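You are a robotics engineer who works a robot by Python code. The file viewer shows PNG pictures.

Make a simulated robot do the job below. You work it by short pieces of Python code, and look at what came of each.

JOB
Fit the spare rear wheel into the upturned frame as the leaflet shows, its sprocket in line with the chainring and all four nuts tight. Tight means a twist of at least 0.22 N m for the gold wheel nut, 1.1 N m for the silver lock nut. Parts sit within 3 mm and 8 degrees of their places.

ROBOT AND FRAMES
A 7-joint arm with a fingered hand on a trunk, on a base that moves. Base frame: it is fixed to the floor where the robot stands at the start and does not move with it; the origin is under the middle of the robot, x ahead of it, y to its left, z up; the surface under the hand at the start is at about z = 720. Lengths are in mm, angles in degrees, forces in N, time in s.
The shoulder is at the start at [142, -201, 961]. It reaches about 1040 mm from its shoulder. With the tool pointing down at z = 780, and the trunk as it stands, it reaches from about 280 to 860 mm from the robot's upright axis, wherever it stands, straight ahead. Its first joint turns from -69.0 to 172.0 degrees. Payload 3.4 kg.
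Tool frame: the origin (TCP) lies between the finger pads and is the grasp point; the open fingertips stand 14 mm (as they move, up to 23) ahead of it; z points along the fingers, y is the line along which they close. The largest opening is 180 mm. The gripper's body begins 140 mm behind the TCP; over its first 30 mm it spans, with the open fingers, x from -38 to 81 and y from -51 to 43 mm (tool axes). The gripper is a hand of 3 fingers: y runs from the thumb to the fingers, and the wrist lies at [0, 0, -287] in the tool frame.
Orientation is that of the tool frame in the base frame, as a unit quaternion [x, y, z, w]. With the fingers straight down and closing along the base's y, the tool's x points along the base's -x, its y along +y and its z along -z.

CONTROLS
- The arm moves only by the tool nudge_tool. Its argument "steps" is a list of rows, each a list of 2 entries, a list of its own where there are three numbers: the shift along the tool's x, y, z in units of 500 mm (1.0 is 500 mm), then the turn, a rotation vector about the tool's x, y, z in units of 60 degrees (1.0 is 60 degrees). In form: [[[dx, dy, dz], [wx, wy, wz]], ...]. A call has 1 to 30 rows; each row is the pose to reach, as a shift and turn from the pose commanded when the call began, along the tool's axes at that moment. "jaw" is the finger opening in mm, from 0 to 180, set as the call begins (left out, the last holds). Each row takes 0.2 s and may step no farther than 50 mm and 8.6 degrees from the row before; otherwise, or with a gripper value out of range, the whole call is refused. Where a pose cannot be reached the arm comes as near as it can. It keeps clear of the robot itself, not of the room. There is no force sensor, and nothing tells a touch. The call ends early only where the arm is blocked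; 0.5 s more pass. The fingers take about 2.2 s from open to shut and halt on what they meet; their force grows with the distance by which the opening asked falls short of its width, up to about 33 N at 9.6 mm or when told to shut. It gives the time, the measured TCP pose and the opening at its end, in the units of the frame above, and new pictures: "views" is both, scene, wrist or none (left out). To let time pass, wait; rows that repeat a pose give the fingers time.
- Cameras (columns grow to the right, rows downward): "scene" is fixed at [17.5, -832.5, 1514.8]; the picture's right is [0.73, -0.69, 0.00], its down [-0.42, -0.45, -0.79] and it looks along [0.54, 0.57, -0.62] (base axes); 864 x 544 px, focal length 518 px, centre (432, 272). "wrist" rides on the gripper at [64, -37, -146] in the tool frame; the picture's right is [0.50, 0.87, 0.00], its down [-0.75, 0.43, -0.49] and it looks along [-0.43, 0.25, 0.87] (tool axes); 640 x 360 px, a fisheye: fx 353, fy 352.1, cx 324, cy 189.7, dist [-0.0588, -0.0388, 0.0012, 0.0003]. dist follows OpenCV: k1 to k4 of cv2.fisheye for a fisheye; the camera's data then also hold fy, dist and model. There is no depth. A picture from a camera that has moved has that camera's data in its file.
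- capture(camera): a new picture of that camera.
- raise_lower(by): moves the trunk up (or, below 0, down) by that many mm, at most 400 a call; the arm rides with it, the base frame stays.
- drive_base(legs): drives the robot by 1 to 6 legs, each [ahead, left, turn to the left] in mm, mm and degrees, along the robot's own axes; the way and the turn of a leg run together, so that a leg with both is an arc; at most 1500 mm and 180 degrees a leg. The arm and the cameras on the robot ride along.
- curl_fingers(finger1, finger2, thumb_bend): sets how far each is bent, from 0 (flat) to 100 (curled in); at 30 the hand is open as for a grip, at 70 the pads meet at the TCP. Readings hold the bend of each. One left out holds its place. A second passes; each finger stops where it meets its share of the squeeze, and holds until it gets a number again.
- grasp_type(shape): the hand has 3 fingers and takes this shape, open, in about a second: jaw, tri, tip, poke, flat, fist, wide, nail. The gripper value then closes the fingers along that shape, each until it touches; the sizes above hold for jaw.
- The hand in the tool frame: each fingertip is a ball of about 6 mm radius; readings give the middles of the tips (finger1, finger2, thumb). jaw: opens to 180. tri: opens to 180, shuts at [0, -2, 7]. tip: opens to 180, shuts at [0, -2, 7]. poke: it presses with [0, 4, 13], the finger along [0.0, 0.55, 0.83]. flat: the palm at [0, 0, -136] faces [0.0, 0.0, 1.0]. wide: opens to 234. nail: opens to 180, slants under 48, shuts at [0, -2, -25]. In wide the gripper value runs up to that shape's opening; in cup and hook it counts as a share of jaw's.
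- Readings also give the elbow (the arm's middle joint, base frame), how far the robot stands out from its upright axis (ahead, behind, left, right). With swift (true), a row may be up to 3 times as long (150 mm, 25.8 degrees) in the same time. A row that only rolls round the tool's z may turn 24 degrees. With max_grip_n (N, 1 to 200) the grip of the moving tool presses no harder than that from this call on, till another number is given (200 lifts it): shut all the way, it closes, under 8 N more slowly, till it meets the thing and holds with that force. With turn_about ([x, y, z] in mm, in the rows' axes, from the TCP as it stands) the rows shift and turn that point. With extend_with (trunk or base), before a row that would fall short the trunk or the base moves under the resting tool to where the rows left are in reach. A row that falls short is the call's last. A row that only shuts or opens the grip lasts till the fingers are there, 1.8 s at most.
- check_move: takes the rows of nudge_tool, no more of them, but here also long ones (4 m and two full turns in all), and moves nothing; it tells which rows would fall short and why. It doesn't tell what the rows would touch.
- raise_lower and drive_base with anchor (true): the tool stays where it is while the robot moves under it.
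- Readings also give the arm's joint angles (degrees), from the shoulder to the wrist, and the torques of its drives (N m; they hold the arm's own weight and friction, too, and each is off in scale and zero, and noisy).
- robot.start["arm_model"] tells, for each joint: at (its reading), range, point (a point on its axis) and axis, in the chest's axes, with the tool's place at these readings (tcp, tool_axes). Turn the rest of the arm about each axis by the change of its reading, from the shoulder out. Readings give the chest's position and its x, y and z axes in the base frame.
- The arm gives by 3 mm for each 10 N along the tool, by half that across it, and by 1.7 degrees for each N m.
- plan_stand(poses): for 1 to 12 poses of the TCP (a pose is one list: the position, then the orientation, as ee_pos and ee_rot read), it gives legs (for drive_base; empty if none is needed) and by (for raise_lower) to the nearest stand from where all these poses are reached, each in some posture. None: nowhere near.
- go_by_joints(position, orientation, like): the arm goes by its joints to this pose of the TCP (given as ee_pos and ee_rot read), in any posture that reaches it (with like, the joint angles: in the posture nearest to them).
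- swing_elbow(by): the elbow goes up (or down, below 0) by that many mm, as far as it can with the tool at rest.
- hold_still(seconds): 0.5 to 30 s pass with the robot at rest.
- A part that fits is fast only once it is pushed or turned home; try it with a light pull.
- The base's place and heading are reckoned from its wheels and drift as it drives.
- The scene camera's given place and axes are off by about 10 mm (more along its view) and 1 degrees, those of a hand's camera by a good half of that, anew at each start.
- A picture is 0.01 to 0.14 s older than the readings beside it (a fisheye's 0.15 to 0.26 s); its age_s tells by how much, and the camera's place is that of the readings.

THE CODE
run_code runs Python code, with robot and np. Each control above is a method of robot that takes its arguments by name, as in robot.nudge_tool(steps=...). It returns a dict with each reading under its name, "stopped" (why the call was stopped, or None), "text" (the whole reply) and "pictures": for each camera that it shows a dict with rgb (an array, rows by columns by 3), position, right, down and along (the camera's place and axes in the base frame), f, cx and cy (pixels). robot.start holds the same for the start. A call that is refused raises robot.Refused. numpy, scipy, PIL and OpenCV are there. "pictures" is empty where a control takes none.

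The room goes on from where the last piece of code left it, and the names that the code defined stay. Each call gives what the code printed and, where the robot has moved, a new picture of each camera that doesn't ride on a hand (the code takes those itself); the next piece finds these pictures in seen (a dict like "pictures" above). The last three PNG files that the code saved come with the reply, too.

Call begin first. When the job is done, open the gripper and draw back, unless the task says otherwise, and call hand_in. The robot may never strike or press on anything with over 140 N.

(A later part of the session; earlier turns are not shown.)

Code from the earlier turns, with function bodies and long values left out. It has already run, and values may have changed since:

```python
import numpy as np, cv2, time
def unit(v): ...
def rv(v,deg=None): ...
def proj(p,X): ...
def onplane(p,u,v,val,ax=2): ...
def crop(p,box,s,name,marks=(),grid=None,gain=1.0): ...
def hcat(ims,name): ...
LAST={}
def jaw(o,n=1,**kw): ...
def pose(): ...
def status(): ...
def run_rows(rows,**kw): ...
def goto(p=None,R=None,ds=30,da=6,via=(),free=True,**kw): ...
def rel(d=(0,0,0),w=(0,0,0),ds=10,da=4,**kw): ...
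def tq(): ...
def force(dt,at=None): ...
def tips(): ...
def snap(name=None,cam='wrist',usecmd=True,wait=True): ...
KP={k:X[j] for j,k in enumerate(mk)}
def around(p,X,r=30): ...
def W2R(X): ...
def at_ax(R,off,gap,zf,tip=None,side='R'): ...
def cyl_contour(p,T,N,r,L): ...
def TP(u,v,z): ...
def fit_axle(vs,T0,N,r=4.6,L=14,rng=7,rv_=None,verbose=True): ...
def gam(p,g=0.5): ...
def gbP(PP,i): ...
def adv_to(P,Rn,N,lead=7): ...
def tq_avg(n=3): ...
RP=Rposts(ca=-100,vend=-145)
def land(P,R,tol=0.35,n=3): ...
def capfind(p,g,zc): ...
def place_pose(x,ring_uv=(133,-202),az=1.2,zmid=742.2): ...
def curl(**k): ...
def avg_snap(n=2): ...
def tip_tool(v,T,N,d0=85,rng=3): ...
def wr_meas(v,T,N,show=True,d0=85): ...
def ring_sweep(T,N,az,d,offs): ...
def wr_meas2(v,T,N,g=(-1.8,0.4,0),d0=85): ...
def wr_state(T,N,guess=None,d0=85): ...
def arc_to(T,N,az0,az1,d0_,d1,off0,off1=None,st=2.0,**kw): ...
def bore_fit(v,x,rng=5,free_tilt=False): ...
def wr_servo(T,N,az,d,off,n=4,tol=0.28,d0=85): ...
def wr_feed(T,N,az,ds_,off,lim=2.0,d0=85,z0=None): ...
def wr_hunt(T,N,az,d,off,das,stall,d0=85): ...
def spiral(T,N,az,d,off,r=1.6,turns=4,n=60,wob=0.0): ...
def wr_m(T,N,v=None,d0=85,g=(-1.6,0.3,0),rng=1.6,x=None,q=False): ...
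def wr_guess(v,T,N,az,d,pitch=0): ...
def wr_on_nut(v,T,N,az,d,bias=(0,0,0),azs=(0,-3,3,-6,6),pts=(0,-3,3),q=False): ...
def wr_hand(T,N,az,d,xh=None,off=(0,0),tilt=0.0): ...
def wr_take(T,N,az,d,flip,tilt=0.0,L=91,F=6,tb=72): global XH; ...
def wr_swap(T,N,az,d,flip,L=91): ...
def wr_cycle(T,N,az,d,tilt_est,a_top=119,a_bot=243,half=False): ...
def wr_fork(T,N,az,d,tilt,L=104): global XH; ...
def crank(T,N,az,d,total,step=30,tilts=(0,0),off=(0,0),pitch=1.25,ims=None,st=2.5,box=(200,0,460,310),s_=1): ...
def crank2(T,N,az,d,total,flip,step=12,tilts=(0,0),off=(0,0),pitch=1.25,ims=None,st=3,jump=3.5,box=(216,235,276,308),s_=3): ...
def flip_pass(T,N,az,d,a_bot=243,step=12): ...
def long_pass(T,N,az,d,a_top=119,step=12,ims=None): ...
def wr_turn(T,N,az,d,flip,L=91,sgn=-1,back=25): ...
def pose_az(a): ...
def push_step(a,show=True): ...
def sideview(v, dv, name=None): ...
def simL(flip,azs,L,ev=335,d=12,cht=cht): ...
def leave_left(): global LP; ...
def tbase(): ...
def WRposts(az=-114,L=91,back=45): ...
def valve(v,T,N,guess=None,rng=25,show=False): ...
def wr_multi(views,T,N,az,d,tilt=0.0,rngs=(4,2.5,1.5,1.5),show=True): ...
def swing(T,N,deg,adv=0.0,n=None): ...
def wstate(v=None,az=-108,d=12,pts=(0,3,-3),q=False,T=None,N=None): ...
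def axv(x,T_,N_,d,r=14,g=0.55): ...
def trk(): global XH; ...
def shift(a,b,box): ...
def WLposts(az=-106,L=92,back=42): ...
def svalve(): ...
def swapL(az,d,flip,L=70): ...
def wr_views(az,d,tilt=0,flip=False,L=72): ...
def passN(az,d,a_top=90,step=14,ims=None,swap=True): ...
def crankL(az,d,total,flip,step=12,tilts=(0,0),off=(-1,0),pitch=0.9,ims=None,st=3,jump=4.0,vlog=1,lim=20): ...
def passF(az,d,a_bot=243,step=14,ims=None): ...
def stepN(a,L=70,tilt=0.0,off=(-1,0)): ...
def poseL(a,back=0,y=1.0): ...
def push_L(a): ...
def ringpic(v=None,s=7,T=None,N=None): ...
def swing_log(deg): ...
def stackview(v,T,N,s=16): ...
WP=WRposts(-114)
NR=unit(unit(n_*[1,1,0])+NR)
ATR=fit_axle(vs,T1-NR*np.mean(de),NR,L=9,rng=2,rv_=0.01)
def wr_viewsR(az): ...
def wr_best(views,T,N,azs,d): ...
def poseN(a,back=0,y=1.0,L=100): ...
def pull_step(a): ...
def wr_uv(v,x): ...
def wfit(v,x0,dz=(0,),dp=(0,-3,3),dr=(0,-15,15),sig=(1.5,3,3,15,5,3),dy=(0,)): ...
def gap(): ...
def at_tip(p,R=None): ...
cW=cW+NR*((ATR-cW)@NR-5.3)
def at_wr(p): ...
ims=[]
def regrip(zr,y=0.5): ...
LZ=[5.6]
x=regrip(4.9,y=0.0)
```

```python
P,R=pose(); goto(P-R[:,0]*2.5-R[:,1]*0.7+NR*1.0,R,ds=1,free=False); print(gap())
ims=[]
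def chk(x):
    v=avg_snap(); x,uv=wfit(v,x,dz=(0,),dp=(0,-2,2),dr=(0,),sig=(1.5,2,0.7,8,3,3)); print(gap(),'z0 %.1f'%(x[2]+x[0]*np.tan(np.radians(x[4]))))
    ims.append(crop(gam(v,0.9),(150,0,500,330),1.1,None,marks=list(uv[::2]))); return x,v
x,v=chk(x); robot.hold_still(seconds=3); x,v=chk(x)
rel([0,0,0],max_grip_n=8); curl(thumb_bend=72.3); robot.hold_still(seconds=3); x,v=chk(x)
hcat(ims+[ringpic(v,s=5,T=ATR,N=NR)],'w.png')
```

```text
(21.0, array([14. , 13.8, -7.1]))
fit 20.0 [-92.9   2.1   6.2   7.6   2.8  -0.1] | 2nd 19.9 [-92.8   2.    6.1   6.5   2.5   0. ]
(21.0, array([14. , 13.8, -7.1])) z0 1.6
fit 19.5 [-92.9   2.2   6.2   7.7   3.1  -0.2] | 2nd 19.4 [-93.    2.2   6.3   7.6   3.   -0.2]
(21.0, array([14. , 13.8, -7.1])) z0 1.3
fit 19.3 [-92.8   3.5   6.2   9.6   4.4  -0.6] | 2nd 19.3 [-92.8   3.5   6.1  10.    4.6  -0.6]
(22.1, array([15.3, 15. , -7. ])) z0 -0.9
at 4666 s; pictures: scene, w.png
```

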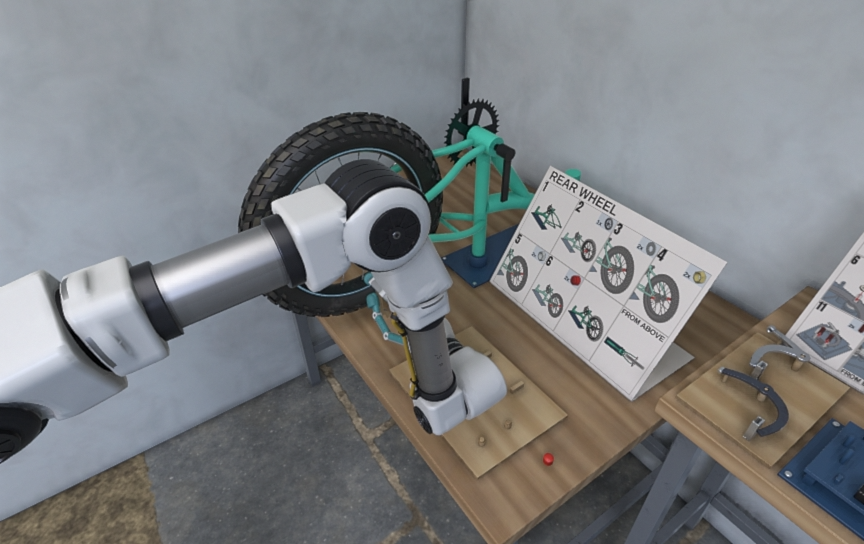

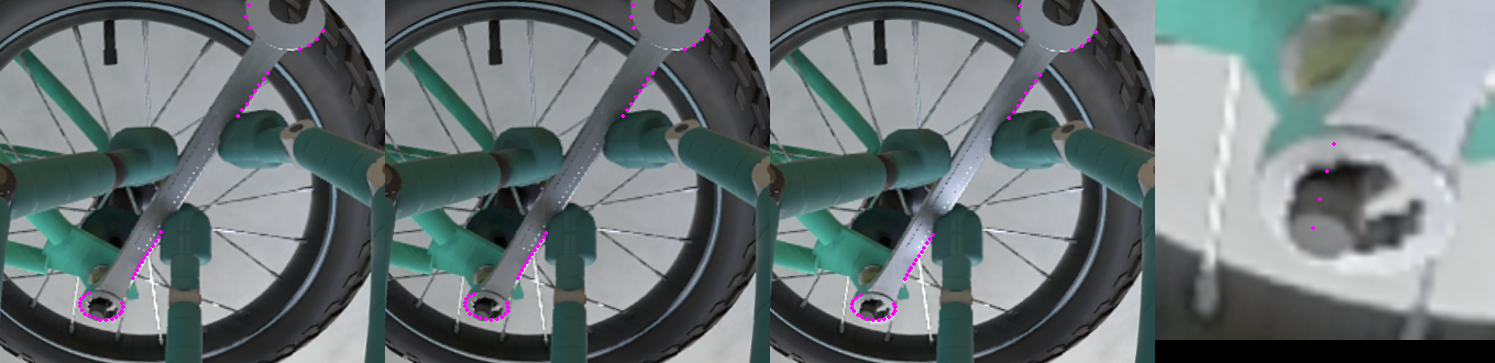

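```python
P,R=pose(); goto(P-R[:,1]*3.0,R,ds=1,free=False); ims=[]
x,v=chk(x); robot.hold_still(seconds=6); x,v=chk(x); robot.hold_still(seconds=6); x,v=chk(x)
hcat(ims+[ringpic(v,s=5,T=ATR,N=NR)],'w.png')
```

```text
fit 18.9 [-92.2   5.1   5.4   8.1   5.5  -1.7] | 2nd 18.9 [-93.    5.2   6.4   8.6   4.5  -1.5]
(22.2, array([15.3, 15.1, -7. ])) z0 -3.5
fit 19.6 [-93.    5.6   6.4   7.4   4.2  -1.5] | 2nd 19.5 [-92.4   5.5   5.9   7.5   4.7  -1.6]
(22.2, array([15.3, 15.1, -7. ])) z0 -0.5
fit 19.9 [-93.1   5.8   6.6   6.3   4.2  -1.6] | 2nd 19.9 [-93.1   5.7   6.7   6.9   4.1  -1.5]
(22.2, array([15.3, 15.1, -7. ])) z0 -0.2
at 4679 s; pictures: scene, w.png
```

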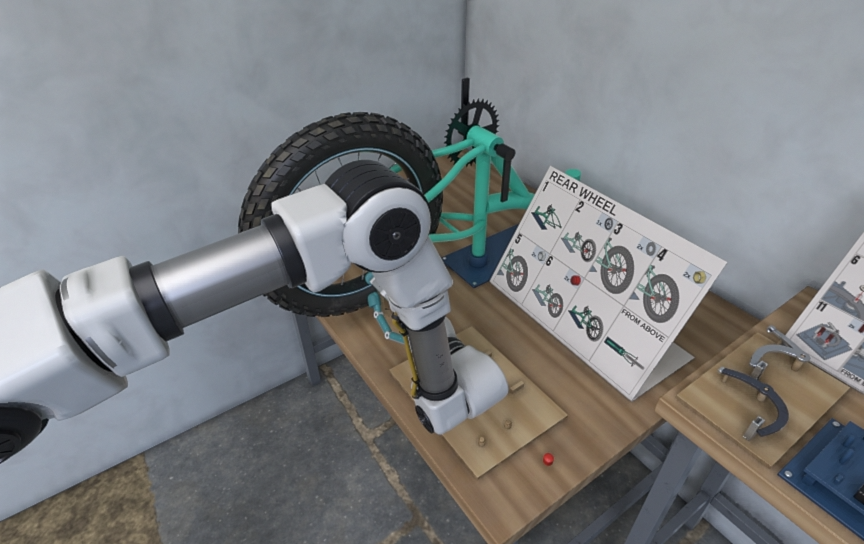

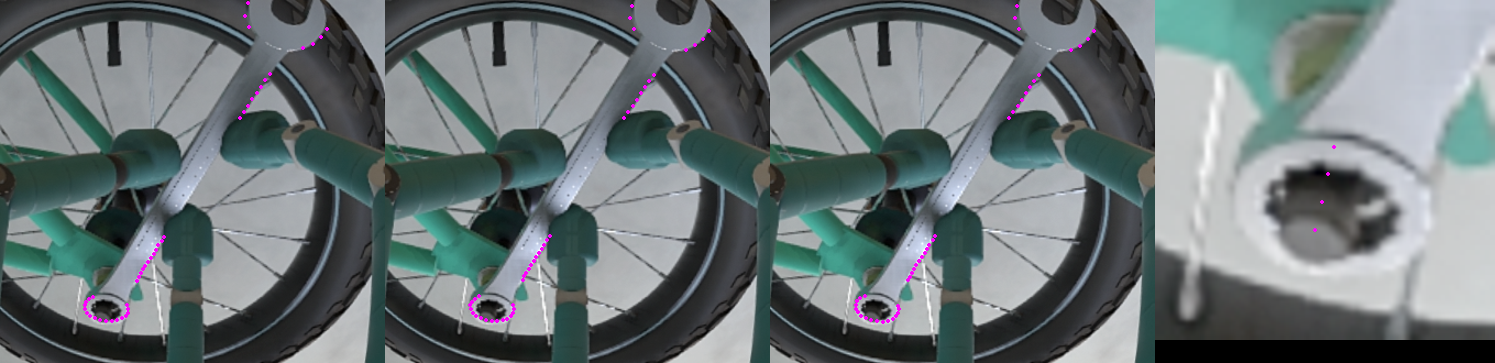

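```python
P,R=pose(); run_rows([(P+NR*k,R) for k in (1.5,4,7,11,16,22,28,34,40,45)]); print(gap()); ims=[]
x,v=chk(x)
assert gap()[0]>18.5
for i in (3,2,1,0):
    gbP(WP,i); print(i,gap()); assert gap()[0]>17
x,v=chk(x); hcat(ims,'w.png'); status()
```

```text
(22.0, array([15.3, 14.7, -7. ]))
fit 21.1 [-92.3   5.2   5.5   5.9   4.8  -1.6] | 2nd 20.7 [-92.9   5.3   6.    5.7   3.9  -1.4]
(22.0, array([15.3, 14.7, -7. ])) z0 -2.2
t 4683.8 pos [ 448.4 -373.2  886.7] z [ 0.24  0.97 -0.  ] y [-0.89  0.22 -0.4 ] dev [-1.74  0.39  0.06] [-0.08  0.34 -0.09] open 13.6 q [39.7, 101.9, -133.1, 87.1, 85.1, 98.5, -102.3] elbow [223.3, -557.3, 1215.0]
3 (22.0, array([15.3, 14.7, -7. ]))
t 4685.3 pos [ 429.9 -424.3  872.9] z [ 0.21  0.82 -0.53] y [-0.94  0.01 -0.34] dev [-0.27  0.49  1.03] [-0.09  0.11 -0.24] open 13.7 q [20.6, 119.6, -116.2, 100.4, 72.2, 69.2, -96.7] elbow [191.1, -558.6, 1334.0]
2 (22.0, array([15.3, 14.7, -7. ]))
t 4686.7 pos [ 413.8 -473.3  850.5] z [ 0.11  0.45 -0.89] y [-0.97 -0.13 -0.19] dev [ 0.55 -1.2   0.63] [-0.23  0.16  0.02] open 13.7 q [11.9, 129.6, -105.8, 105.3, 53.2, 42.1, -78.9] elbow [162.9, -528.7, 1400.3]
1 (22.0, array([15.3, 14.7, -7. ]))
t 4688.5 pos [ 404.5 -504.8  829.1] z [-0. -0. -1.] y [-0.98 -0.17  0.  ] dev [-0.29  1.26 -0.77] [-0.01  0.15  0.04] open 13.8 q [7.8, 129.7, -94.6, 96.6, 0.7, 32.8, -26.1] elbow [169.7, -508.8, 1407.0]
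0 (22.0, array([15.3, 14.7, -7. ]))
fit 17.6 [-92.2   5.6   7.3   9.4   3.1  -1. ] | 2nd 17.6 [-92.3   5.6   7.4   9.    2.8  -0.9]
(22.0, array([15.3, 14.7, -7. ])) z0 2.3
t 4689.1 pos [ 404.6 -504.8  829.2] z [-0.01 -0.   -1.  ] y [-0.98 -0.18  0.01] dev [-0.19  1.26 -0.67] [-0.03  0.32  0.11] open 13.8 q [7.7, 129.7, -94.6, 96.6, 0.7, 32.9, -26.0] elbow [168.2, -507.2, 1405.3]
at 4689 s; pictures: scene, w.png
```

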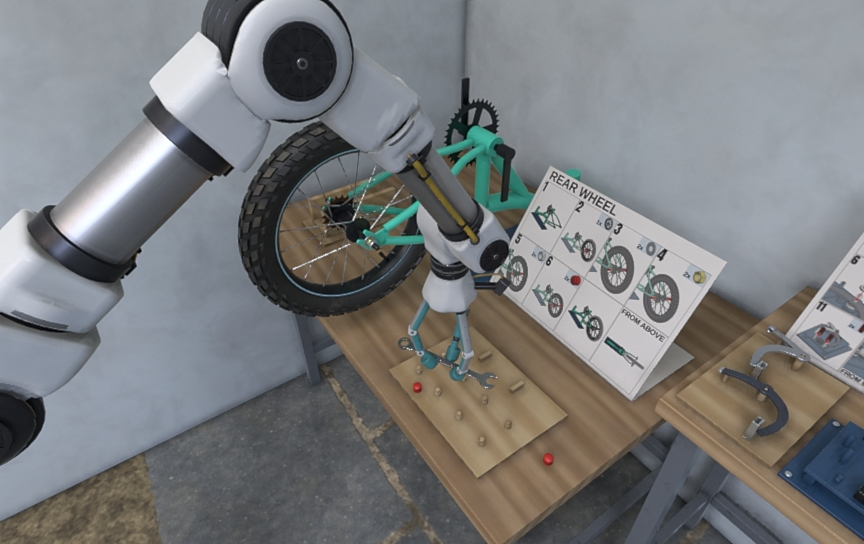

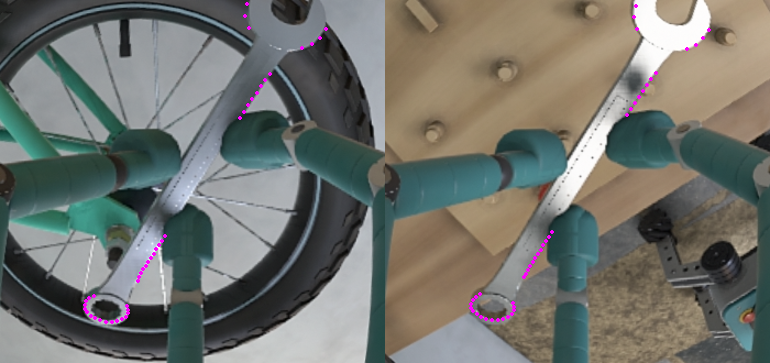

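```python
XH=np.array([-92.7,5.3,6,7,2,-1.3])
Pp,Rp=place_pose(XH); P,R=pose(); print(np.round(Pp,1),np.round(as_rotvec(R.T@Rp),1) if 'as_rotvec' in globals() else '')
goto([Pp[0],Pp[1],810],Rp,ds=15,free=False); goto([Pp[0],Pp[1],775],Rp,ds=10,free=False); print(gap()); status()
v=avg_snap()
mk=[proj(v,TP(u,vv,740)) for u in (124,138.5,153) for vv in (-258.7,-352.5)]+[proj(v,TP(133+0.021*(-202-vv)*s,vv,740)) for vv in (-258.7,-352.5) for s in (1,)]
hcat([crop(gam(v,0.8),(100,0,560,360),2.2,None,marks=mk)],'w.png')
```

```text
[ 514.  -537.7    0.1] 
(22.0, array([15.3, 14.7, -7. ]))
t 4692.5 pos [ 514.  -537.5  775. ] z [-0. -0. -1.] y [-0.97  0.25  0.  ] dev [0.02 0.17 0.  ] [-0.07  0.09 -0.22] open 13.8 q [-0.6, 111.9, -93.8, 67.2, 12.3, 45.1, -8.5] elbow [223.8, -499.2, 1298.2]
at 4693 s; pictures: scene, w.png
```

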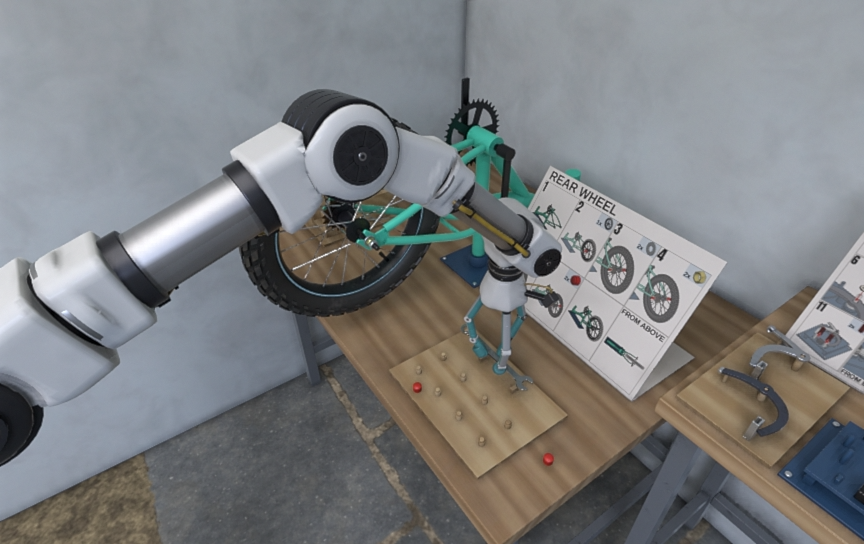

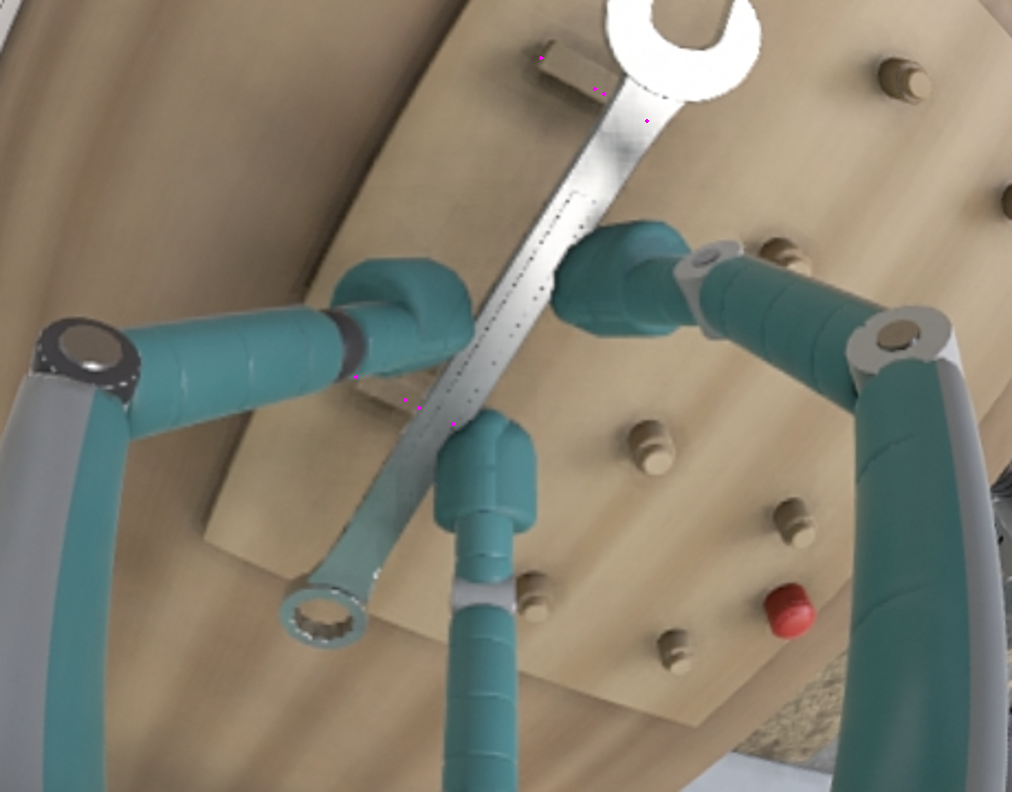

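```python
Pp,Rp=place_pose(XH,ring_uv=(134.5,-205)); goto([Pp[0],Pp[1],762],Rp,ds=5,free=False); goto([Pp[0],Pp[1],753],Rp,ds=2.5,free=False)
t0=tq_avg(); ims=[]
for z in (752,751,750,749.2,748.5):
    goto([Pp[0],Pp[1],z],Rp,ds=1,free=False); f=force(tq()-t0); v=snap(); print(z,round(v['P'][2],1),np.round(f,1),gap())
    if abs(f[2])>2.5: break
ims.append(crop(gam(v,0.8),(150,0,500,330),1.3,None))
for tb in (70.5,69,66): curl(thumb_bend=tb)
P,R=pose(); goto(P+R[:,1]*2.5,R,ds=1.2,free=False); jaw(42); P,R=pose(); goto(P+R[:,1]*3,R,ds=1.5,free=False)
ims.append(crop(gam(snap(),0.8),(150,0,500,330),1.3,None))
P,R=pose(); run_rows([(P+[0,0,k],R) for k in (3,8,15,25,40,60)]); v=avg_snap(); ims.append(crop(gam(v,0.8),(150,0,500,330),1.3,None)); hcat(ims,'w.png')
```

```text
752 751.9 [-0.5 -0.6  1.3] (22.0, array([15.3, 14.7, -7. ]))
751 751.6 [ 0.2 -0.6 -0.7] (22.0, array([15.3, 14.7, -7. ]))
750 750.4 [-0.3 -0.7  1.2] (22.0, array([15.3, 14.7, -7. ]))
749.2 749.7 [-0.1 -0.4  3. ] (21.8, array([14.9, 14.7, -7. ]))
at 4710 s; pictures: scene, w.png
```

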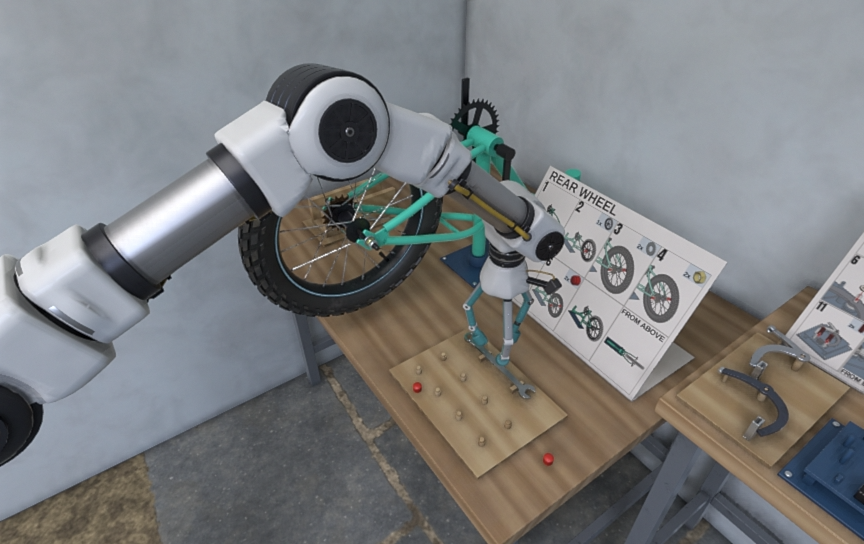

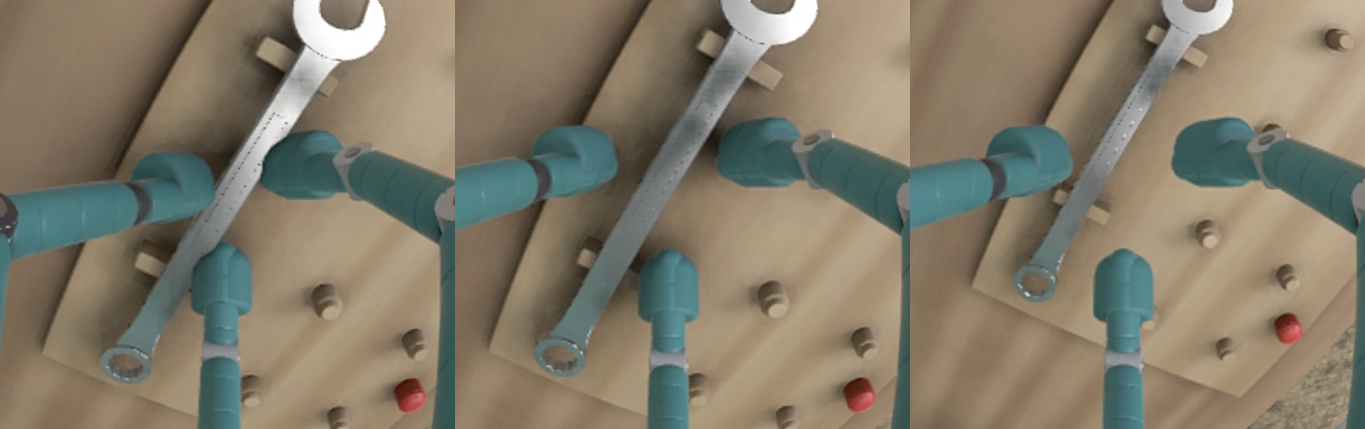

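```python
gB=W2R(KP['capB']) if W2R(KP['capB']).shape==(3,) else None
print(gB, TP(-16,-245,735.4))
Rc=RP[0][2]; g=TP(-16,-245,735.4)
goto(g+[0,0,85],Rc,ds=25,da=6,free=False); jaw(32); status()
ims=[]; est=[]
for dz,dx in ((60,0),(40,0)):
    goto(g+[0,0,dz]-Rc[:,0]*dx,Rc,ds=10,free=False); v=avg_snap()
    p,c=capfind(v,g,735.4); print(np.round(p,1),np.round(c,1),np.round(v['R'].T@(p-v['P']),1)); est.append(p)
    ims.append(crop(gam(v,0.8),(200,60,440,260),2.8,None,marks=[c]))
hcat(ims,'w.png')
```

```text
[ 376.44 -451.95  735.51] [ 376.29 -452.39  735.47]
t 4713.1 pos [ 376.3 -451.   821. ] z [-0. -0. -1.] y [-0.8 -0.6  0. ] dev [0.01 1.39 0.53] [-0.15  0.2  -0.08] open 31.0 q [9.0, 130.1, -87.7, 100.9, -12.6, 29.7, -37.2] elbow [166.2, -508.3, 1407.3]
[ 374.4 -452.2  735.4] [316.  119.7] [-1.   1.6 60.8]
[ 375.2 -452.5  735.4] [316.2 129.8] [-0.2  1.6 40.5]
at 4716 s; pictures: scene, w.png
```

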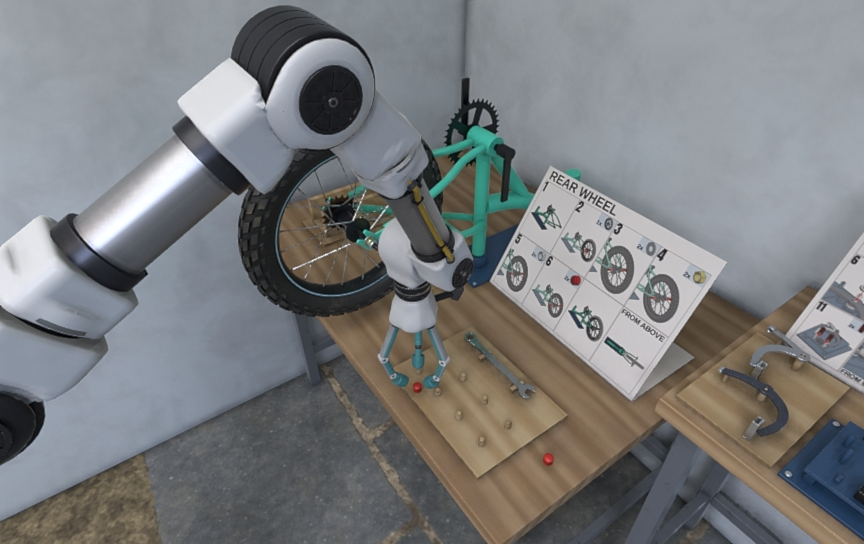

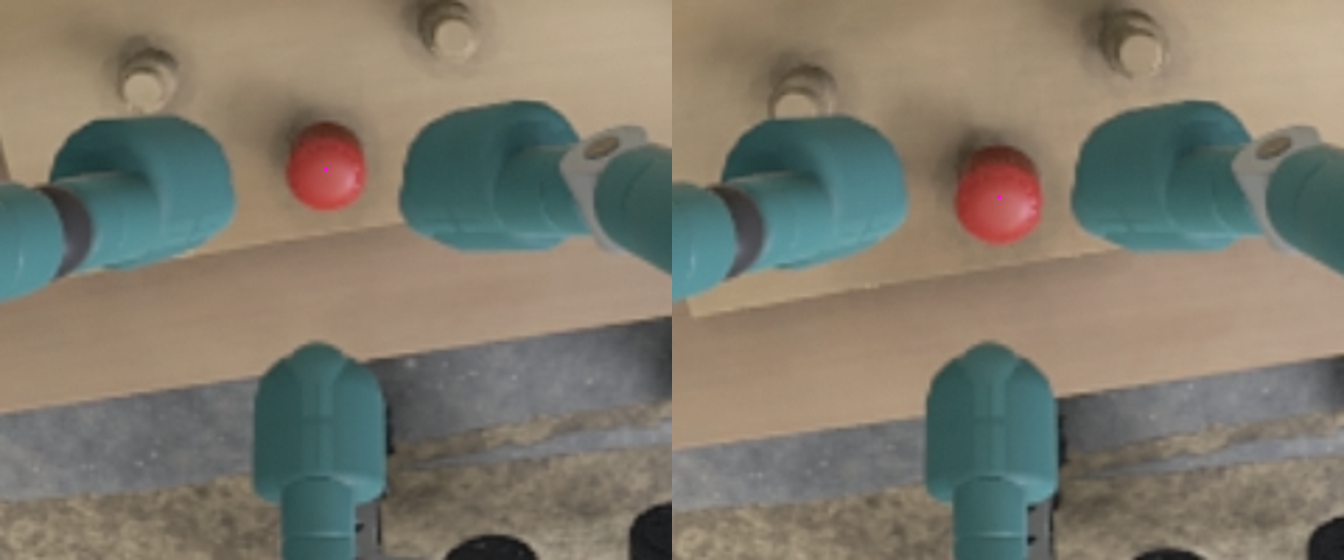

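```python
pc=np.array([375.5,-452.5,735.4])
for px in ((244,96),(369,80)):
    q=onplane(v,*px,742); print(np.round(Rc.T@(q-pc),1))
```

```text
[  0.5 -43.8  -6.6]
[39.8  8.8 -6.6]
at 4716 s; pictures: none, as the robot has not moved
```

```python
Rk=Rc@rv([0,0,20]); goto([pc[0],pc[1],770],Rk,ds=5,free=False)
v=avg_snap(); p,c=capfind(v,pc,735.4); print(np.round(p,1))
land([p[0],p[1],727+17.5],Rk)
v=snap(); a=crop(gam(v,0.8),(220,70,420,250),3,None)
jaw(0,1,max_grip_n=6); print(np.round(tips(),1),LAST['opening'])
v=snap(); b=crop(gam(v,0.8),(220,70,420,250),3,None); print('TCP z',v['P'][2])
P,R=pose(); run_rows([(P+[0,0,k],R) for k in (3,8,16,26,40)]); print(np.round(tips(),1),LAST['opening'])
vcap=avg_snap(); hcat([a,b,crop(gam(vcap,0.8),(220,70,420,250),3,None)],'w.png')
```

```text
[ 375.6 -452.9  735.4]
landed off by [ 0.6 -0.   0. ]
[[ 10.8   7.7   6.4]
 [-10.7   6.9   5.8]
 [  0.2 -10.9   7.2]] 14.6
TCP z 744.5314354792627
[[ 10.8   7.7   6.4]
 [-12.2   7.2   6.7]
 [  0.2 -10.9   7.2]] 14.5
at 4724 s; pictures: scene, w.png
```

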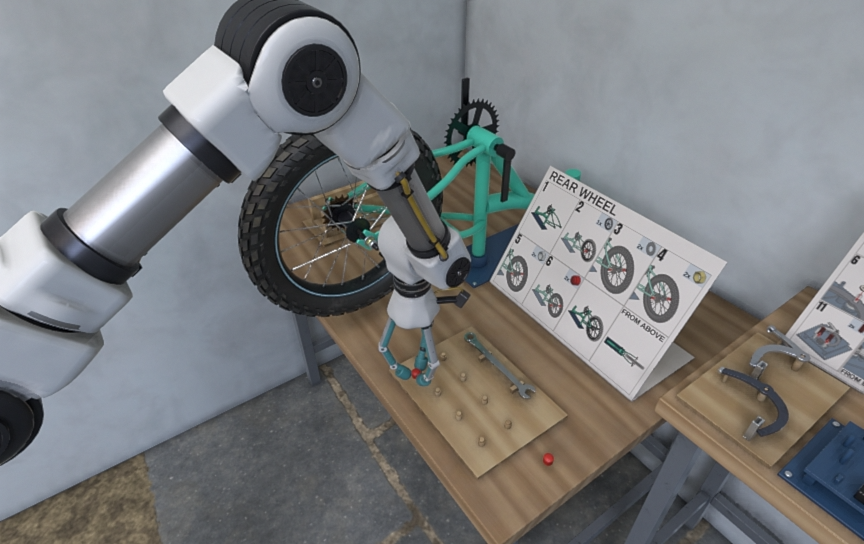

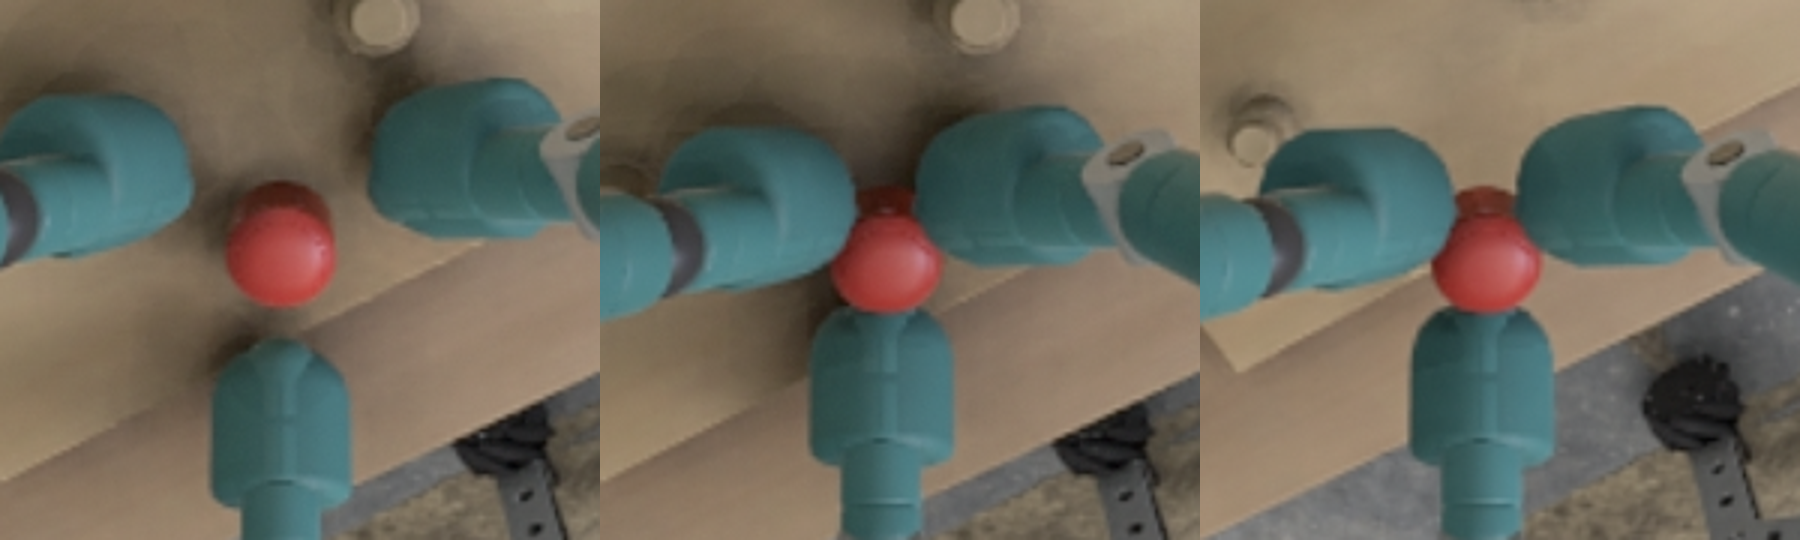

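```python
def redmask(v,c=(315,152),r=40):
    im=v['rgb'].astype(float); yy,xx=np.mgrid[:360,:640]
    return ((im[...,0]>1.6*im[...,1])&(im[...,0]>1.6*im[...,2])&(im[...,0]>30)&(np.hypot(xx-c[0],yy-c[1])<r))
def cap_pts(x,H=16.5,r=8.5,hd=4.0):
    """x: bottom centre (3), tilt about x,y; returns surface points in the tool frame"""
    a=np.radians(np.arange(0,360,6)); Rr=rv([x[3],x[4],0]); L=[]
    for h in np.linspace(0,H-hd,4): L.append(np.c_[r*np.cos(a),r*np.sin(a),-h*np.ones_like(a)])
    for t in np.radians([20,40,60,80]): L.append(np.c_[r*np.cos(t)*np.cos(a),r*np.cos(t)*np.sin(a),(-(H-hd)-hd*np.sin(t))*np.ones_like(a)])
    return np.vstack(L)@Rr.T+x[:3]
def cap_hull(v,x,**k):
    uv=proj(v,cap_pts(np.array(x,float),**k)@v['R'].T+v['P']); h=cv2.convexHull(uv.astype(np.float32))[:,0]; return h
h=cap_hull(vcap,[-0.2,1.2,17.5,0,0]); hcat([crop(gam(vcap,0.7),(285,120,345,185),12,None,marks=list(h))],'w.png')
for i in (0,1,2,3): gbP(RP,i)
print(np.round(tips(),1),LAST['opening'])
```

```text
t 4725.6 pos [ 409.7 -472.7  809.4] z [ 0.   -0.01 -1.  ] y [-0.8 -0.6  0. ] dev [-0.35 -0.24 -0.09] [-0.31 -0.1  -0.19] open 14.5 q [6.4, 126.6, -89.4, 94.8, -4.7, 31.4, -45.1] elbow [181.5, -502.3, 1385.3]
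t 4727.7 pos [ 413.3 -437.9  875.3] z [ 0.11  0.46 -0.88] y [-0.78 -0.52 -0.36] dev [ 0.31 -0.67  0.81] [-0.06 -0.07  0.01] open 14.4 q [10.3, 132.9, -100.8, 107.3, 50.2, 40.5, -100.4] elbow [151.6, -519.1, 1420.2]
t 4729.1 pos [ 418.6 -387.3  935.3] z [ 0.18  0.83 -0.53] y [-0.72 -0.26 -0.65] dev [-0.67  0.08  0.81] [-0.05  0.23  0.23] open 14.3 q [14.3, 128.4, -107.8, 107.5, 70.3, 67.5, -119.4] elbow [164.8, -539.5, 1392.0]
t 4730.4 pos [ 430.4 -338.8  969.4] z [ 0.22  0.97 -0.  ] y [-0.63  0.14 -0.76] dev [-0.03 -0.16  0.31] [-0.07  0.23  0.05] open 14.3 q [20.6, 114.0, -110.9, 101.5, 82.7, 94.8, -129.2] elbow [207.6, -550.7, 1306.7]
[[ 10.7   5.6   6.7]
 [-12.7   6.1   6.9]
 [  0.2 -10.9   7.2]] 14.3
at 4730 s; pictures: scene, w.png
```

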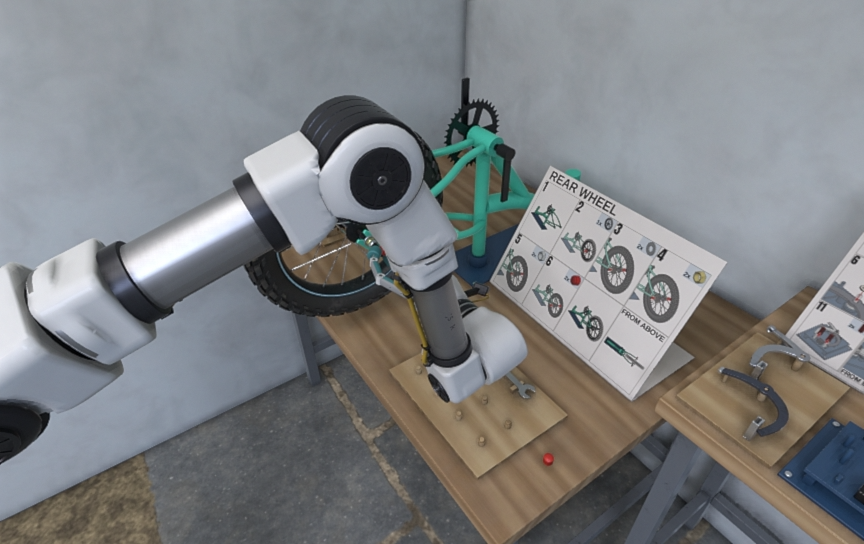

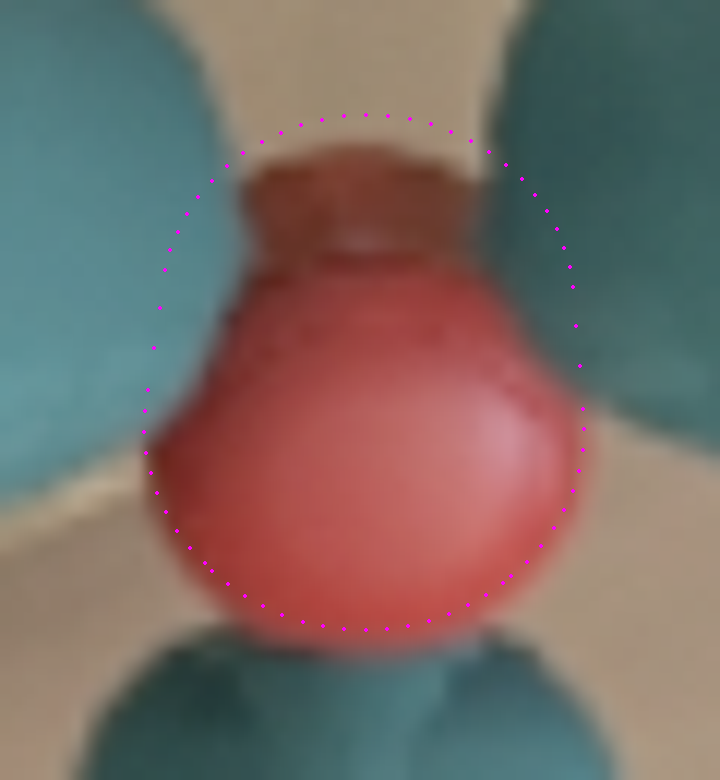

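```python
CO=np.array([-0.9,1.6])
P,R=pose(); z=-NR; xx_=unit(R[:,0]-z*(R[:,0]@z)); Rn=np.c_[xx_,np.cross(z,xx_),z]
goto(at_ax(Rn,CO,22,17.5,tip=ATR),Rn,ds=6,free=False); vs=[avg_snap()]
for dg in (55,55):
    P,R=pose(); run_rows([(at_ax(R@rv([0,0,a]),CO,22,17.5,tip=ATR),R@rv([0,0,a])) for a in np.linspace(0,dg,6)[1:]]); vs.append(avg_snap())
status(); T1=fit_axle(vs,ATR,NR,L=11,rng=4,rv_=0.01); T2=fit_axle(vs,ATR,NR,L=11,rng=4,rv_=4)
ims=[]
for v in vs:
    P_,n_=cyl_contour(v,T1,NR,4.6,11); ims.append(crop(gam(v,0.6),around(v,T1-NR*3,30),7,None,marks=list(proj(v,P_)[::2])))
hcat(ims,'w.png')
```

```text
t 4736.7 pos [ 416.8 -359.4  968.5] z [ 0.24  0.97 -0.  ] y [-0.48  0.12  0.87] dev [ 0.93 -0.23  0.36] [-0.11  0.11 -0.1 ] open 15.0 q [17.3, 113.8, -112.5, 103.5, 83.8, 99.1, -21.4] elbow [208.8, -540.5, 1303.9]
axle tip [ 425.54 -320.85  970.37] moved [0.2 0.  0.4] score 5.73
axle tip [ 425.41 -321.35  970.37] moved [ 0.15 -0.52  0.4 ] score 5.72
at 4737 s; pictures: scene, w.png
```

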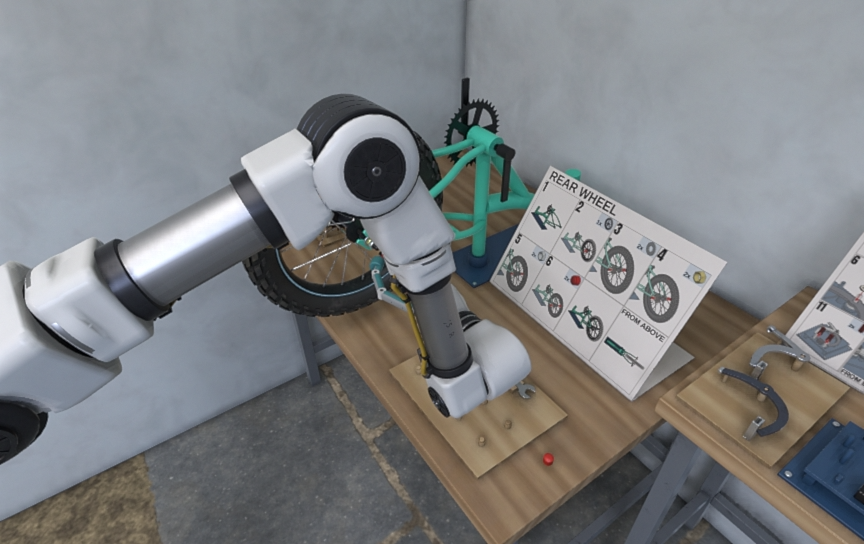

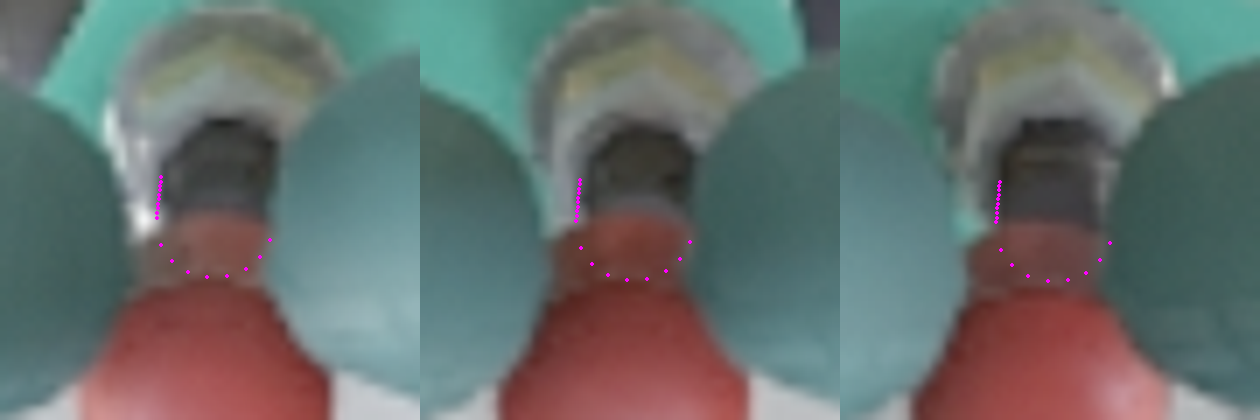

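```python
ATR=(ATR+T1)/2
v=vs[-1]; h=cap_hull(v,[CO[0]-0.2,CO[1]+0.15,17.5,0,0]); h0=cap_hull(vcap,[CO[0]-0.2,CO[1]+0.15,17.5,0,0])
a=crop(gam(vcap,0.7),(285,115,345,185),8,None,marks=list(h0)); b=crop(gam(v,0.7),(285,115,345,185),8,None,marks=list(h))
print(np.round(tips(),1))
P,R=pose(); Rn=R.copy(); adv_to(at_ax(Rn,CO,2.5,17.5,tip=ATR),Rn,NR); v=avg_snap(); print(np.round(v['R'].T@(ATR-v['P']),1))
hcat([a,b,crop(gam(v,0.7),(285,115,345,185),8,None,marks=list(h))],'w.png')
```

```text
[[ 11.1   6.8   5.9]
 [-11.2   6.7   5.6]
 [ -0.6 -11.2   7.3]]
[-0.3  2.2 19.1]
at 4739 s; pictures: scene, w.png
```

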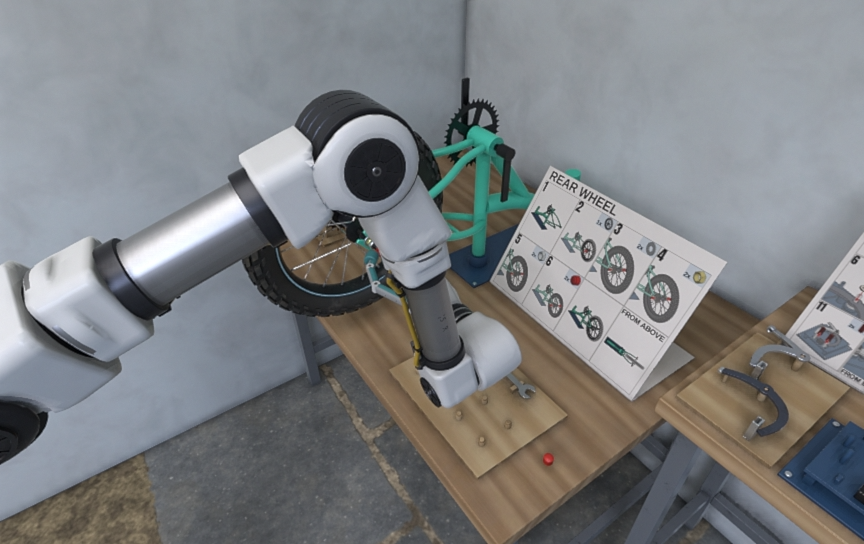

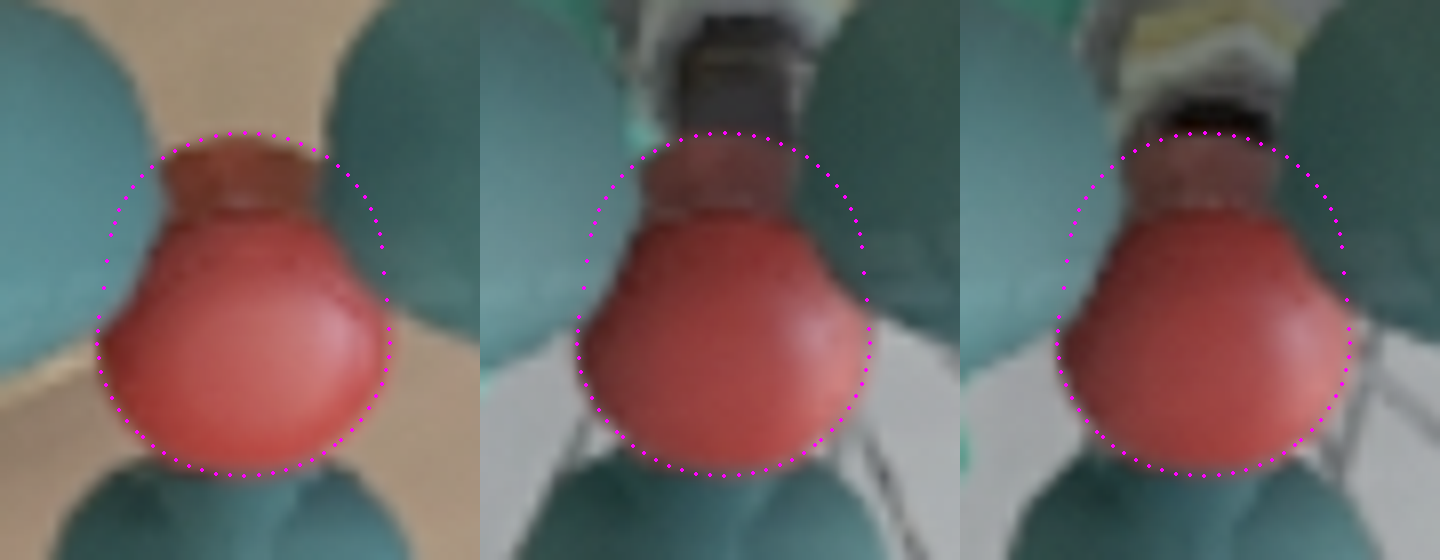

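```python
def capy(v):
    m=redmask(v); ys,xs=np.nonzero(m); col=(np.abs(xs-315)<5); return ys[col].min(),ys[col].max(),round(xs[ys>155].mean(),1)
def cap_in(N,T,n,step=1.0,fmax=5.0,t0=None):
    ims=[]; t0=tq_avg() if t0 is None else t0
    for i in range(n):
        rel(-N*step); v=snap(); f=force(tq()-t0); tt=v['R'].T@(T-v['P'])
        print('tip',np.round(tt,1),'f %.1f'%(f@N),'side',np.round((v['R'].T@f)[:2],1),'cap',capy(v),'o',LAST['opening'],np.round(tips()[:,2],1))
        ims.append(crop(gam(v,0.7),(285,110,345,185),4,None))
        if f@N>fmax or LAST['opening']<12.5: break
    hcat(ims[-7:],'w.png'); return t0
P,R=pose(); goto(P+R[:,0]*0.45+R[:,1]*0.3,R,ds=1,free=False)
t0=cap_in(NR,ATR,7,1.0,4.0)
```

```text
tip [-1.   1.7 19. ] f -0.1 side [ 0.1 -0.2] cap (np.int64(132), np.int64(173), np.float64(315.1)) o 14.5 [7.1 6.1 7.3]
tip [-1.4  1.7 17.5] f -0.1 side [0.1 0.1] cap (np.int64(132), np.int64(173), np.float64(315.0)) o 15.4 [6.3 6.1 7.3]
tip [-1.7  1.5 17. ] f 0.4 side [-0.  -0.1] cap (np.int64(132), np.int64(173), np.float64(315.3)) o 15.3 [6.3 6.1 7.3]
tip [-1.2  1.1 15.6] f 1.2 side [0.3 0.4] cap (np.int64(132), np.int64(174), np.float64(315.0)) o 14.8 [5.9 5.9 7.3]
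tip [-1.4  1.3 15.3] f -0.1 side [-0.9  0.1] cap (np.int64(132), np.int64(174), np.float64(315.1)) o 14.8 [5.9 6.  5.4]
tip [-1.   1.8 14.5] f 2.7 side [-1.5  0.7] cap (np.int64(136), np.int64(175), np.float64(315.4)) o 14.9 [5.9 6.  5.4]
tip [-1.1  1.3 12. ] f 0.6 side [-1.5  0.2] cap (np.int64(133), np.int64(174), np.float64(315.1)) o 14.9 [5.9 6.  5.4]
at 4749 s; pictures: scene, w.png
```

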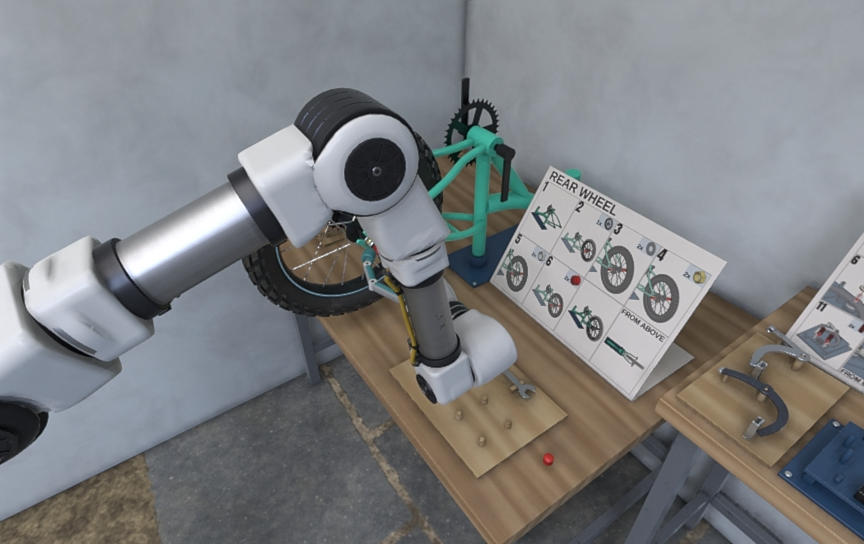

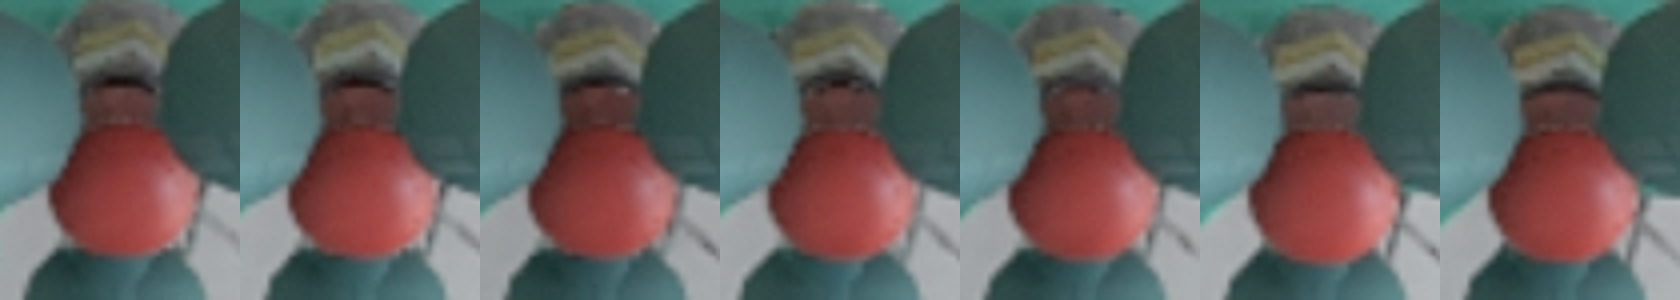

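```python
t0=cap_in(NR,ATR,10,1.0,6.0,t0=t0)
```

```text
tip [-1.1  1.3 11.7] f 0.7 side [-1.4  0.2] cap (np.int64(133), np.int64(174), np.float64(315.2)) o 14.9 [5.9 6.  5.4]
tip [-1.5  1.7  9.9] f 1.3 side [-0.7  0.5] cap (np.int64(132), np.int64(174), np.float64(315.3)) o 14.8 [5.9 6.  5.4]
tip [-1.   1.9  8.9] f 0.7 side [-0.8  0.4] cap (np.int64(133), np.int64(173), np.float64(315.5)) o 12.8 [7.3 6.  7.5]
tip [-1.1  1.9  8.6] f 0.9 side [-1.   0.7] cap (np.int64(133), np.int64(174), np.float64(315.3)) o 13.4 [7.3 7.3 7.5]
tip [-1.4  2.2  8. ] f 2.4 side [-1.6  0.6] cap (np.int64(134), np.int64(174), np.float64(315.1)) o 13.4 [7.3 7.3 7.5]
tip [-1.4  2.   6.6] f 1.1 side [-1.   0.8] cap (np.int64(134), np.int64(174), np.float64(316.0)) o 13.6 [7.3 7.1 7.5]
tip [-1.5  1.4  6. ] f 1.2 side [-1.8  0.2] cap (np.int64(134), np.int64(174), np.float64(315.6)) o 13.7 [7.3 6.5 7.5]
tip [-1.1  1.7  4.6] f 0.6 side [-1.3 -0.4] cap (np.int64(134), np.int64(175), np.float64(315.7)) o 13.3 [7.4 6.2 6.2]
tip [-1.2  2.2  3.9] f 3.1 side [-0.1  0.8] cap (np.int64(134), np.int64(175), np.float64(316.3)) o 14.2 [6.  6.2 7.3]
tip [-1.   2.1  3.6] f 4.1 side [-1.1 -0.6] cap (np.int64(135), np.int64(176), np.float64(316.0)) o 14.3 [5.8 6.2 7.3]
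at 4760 s; pictures: scene, w.png
```

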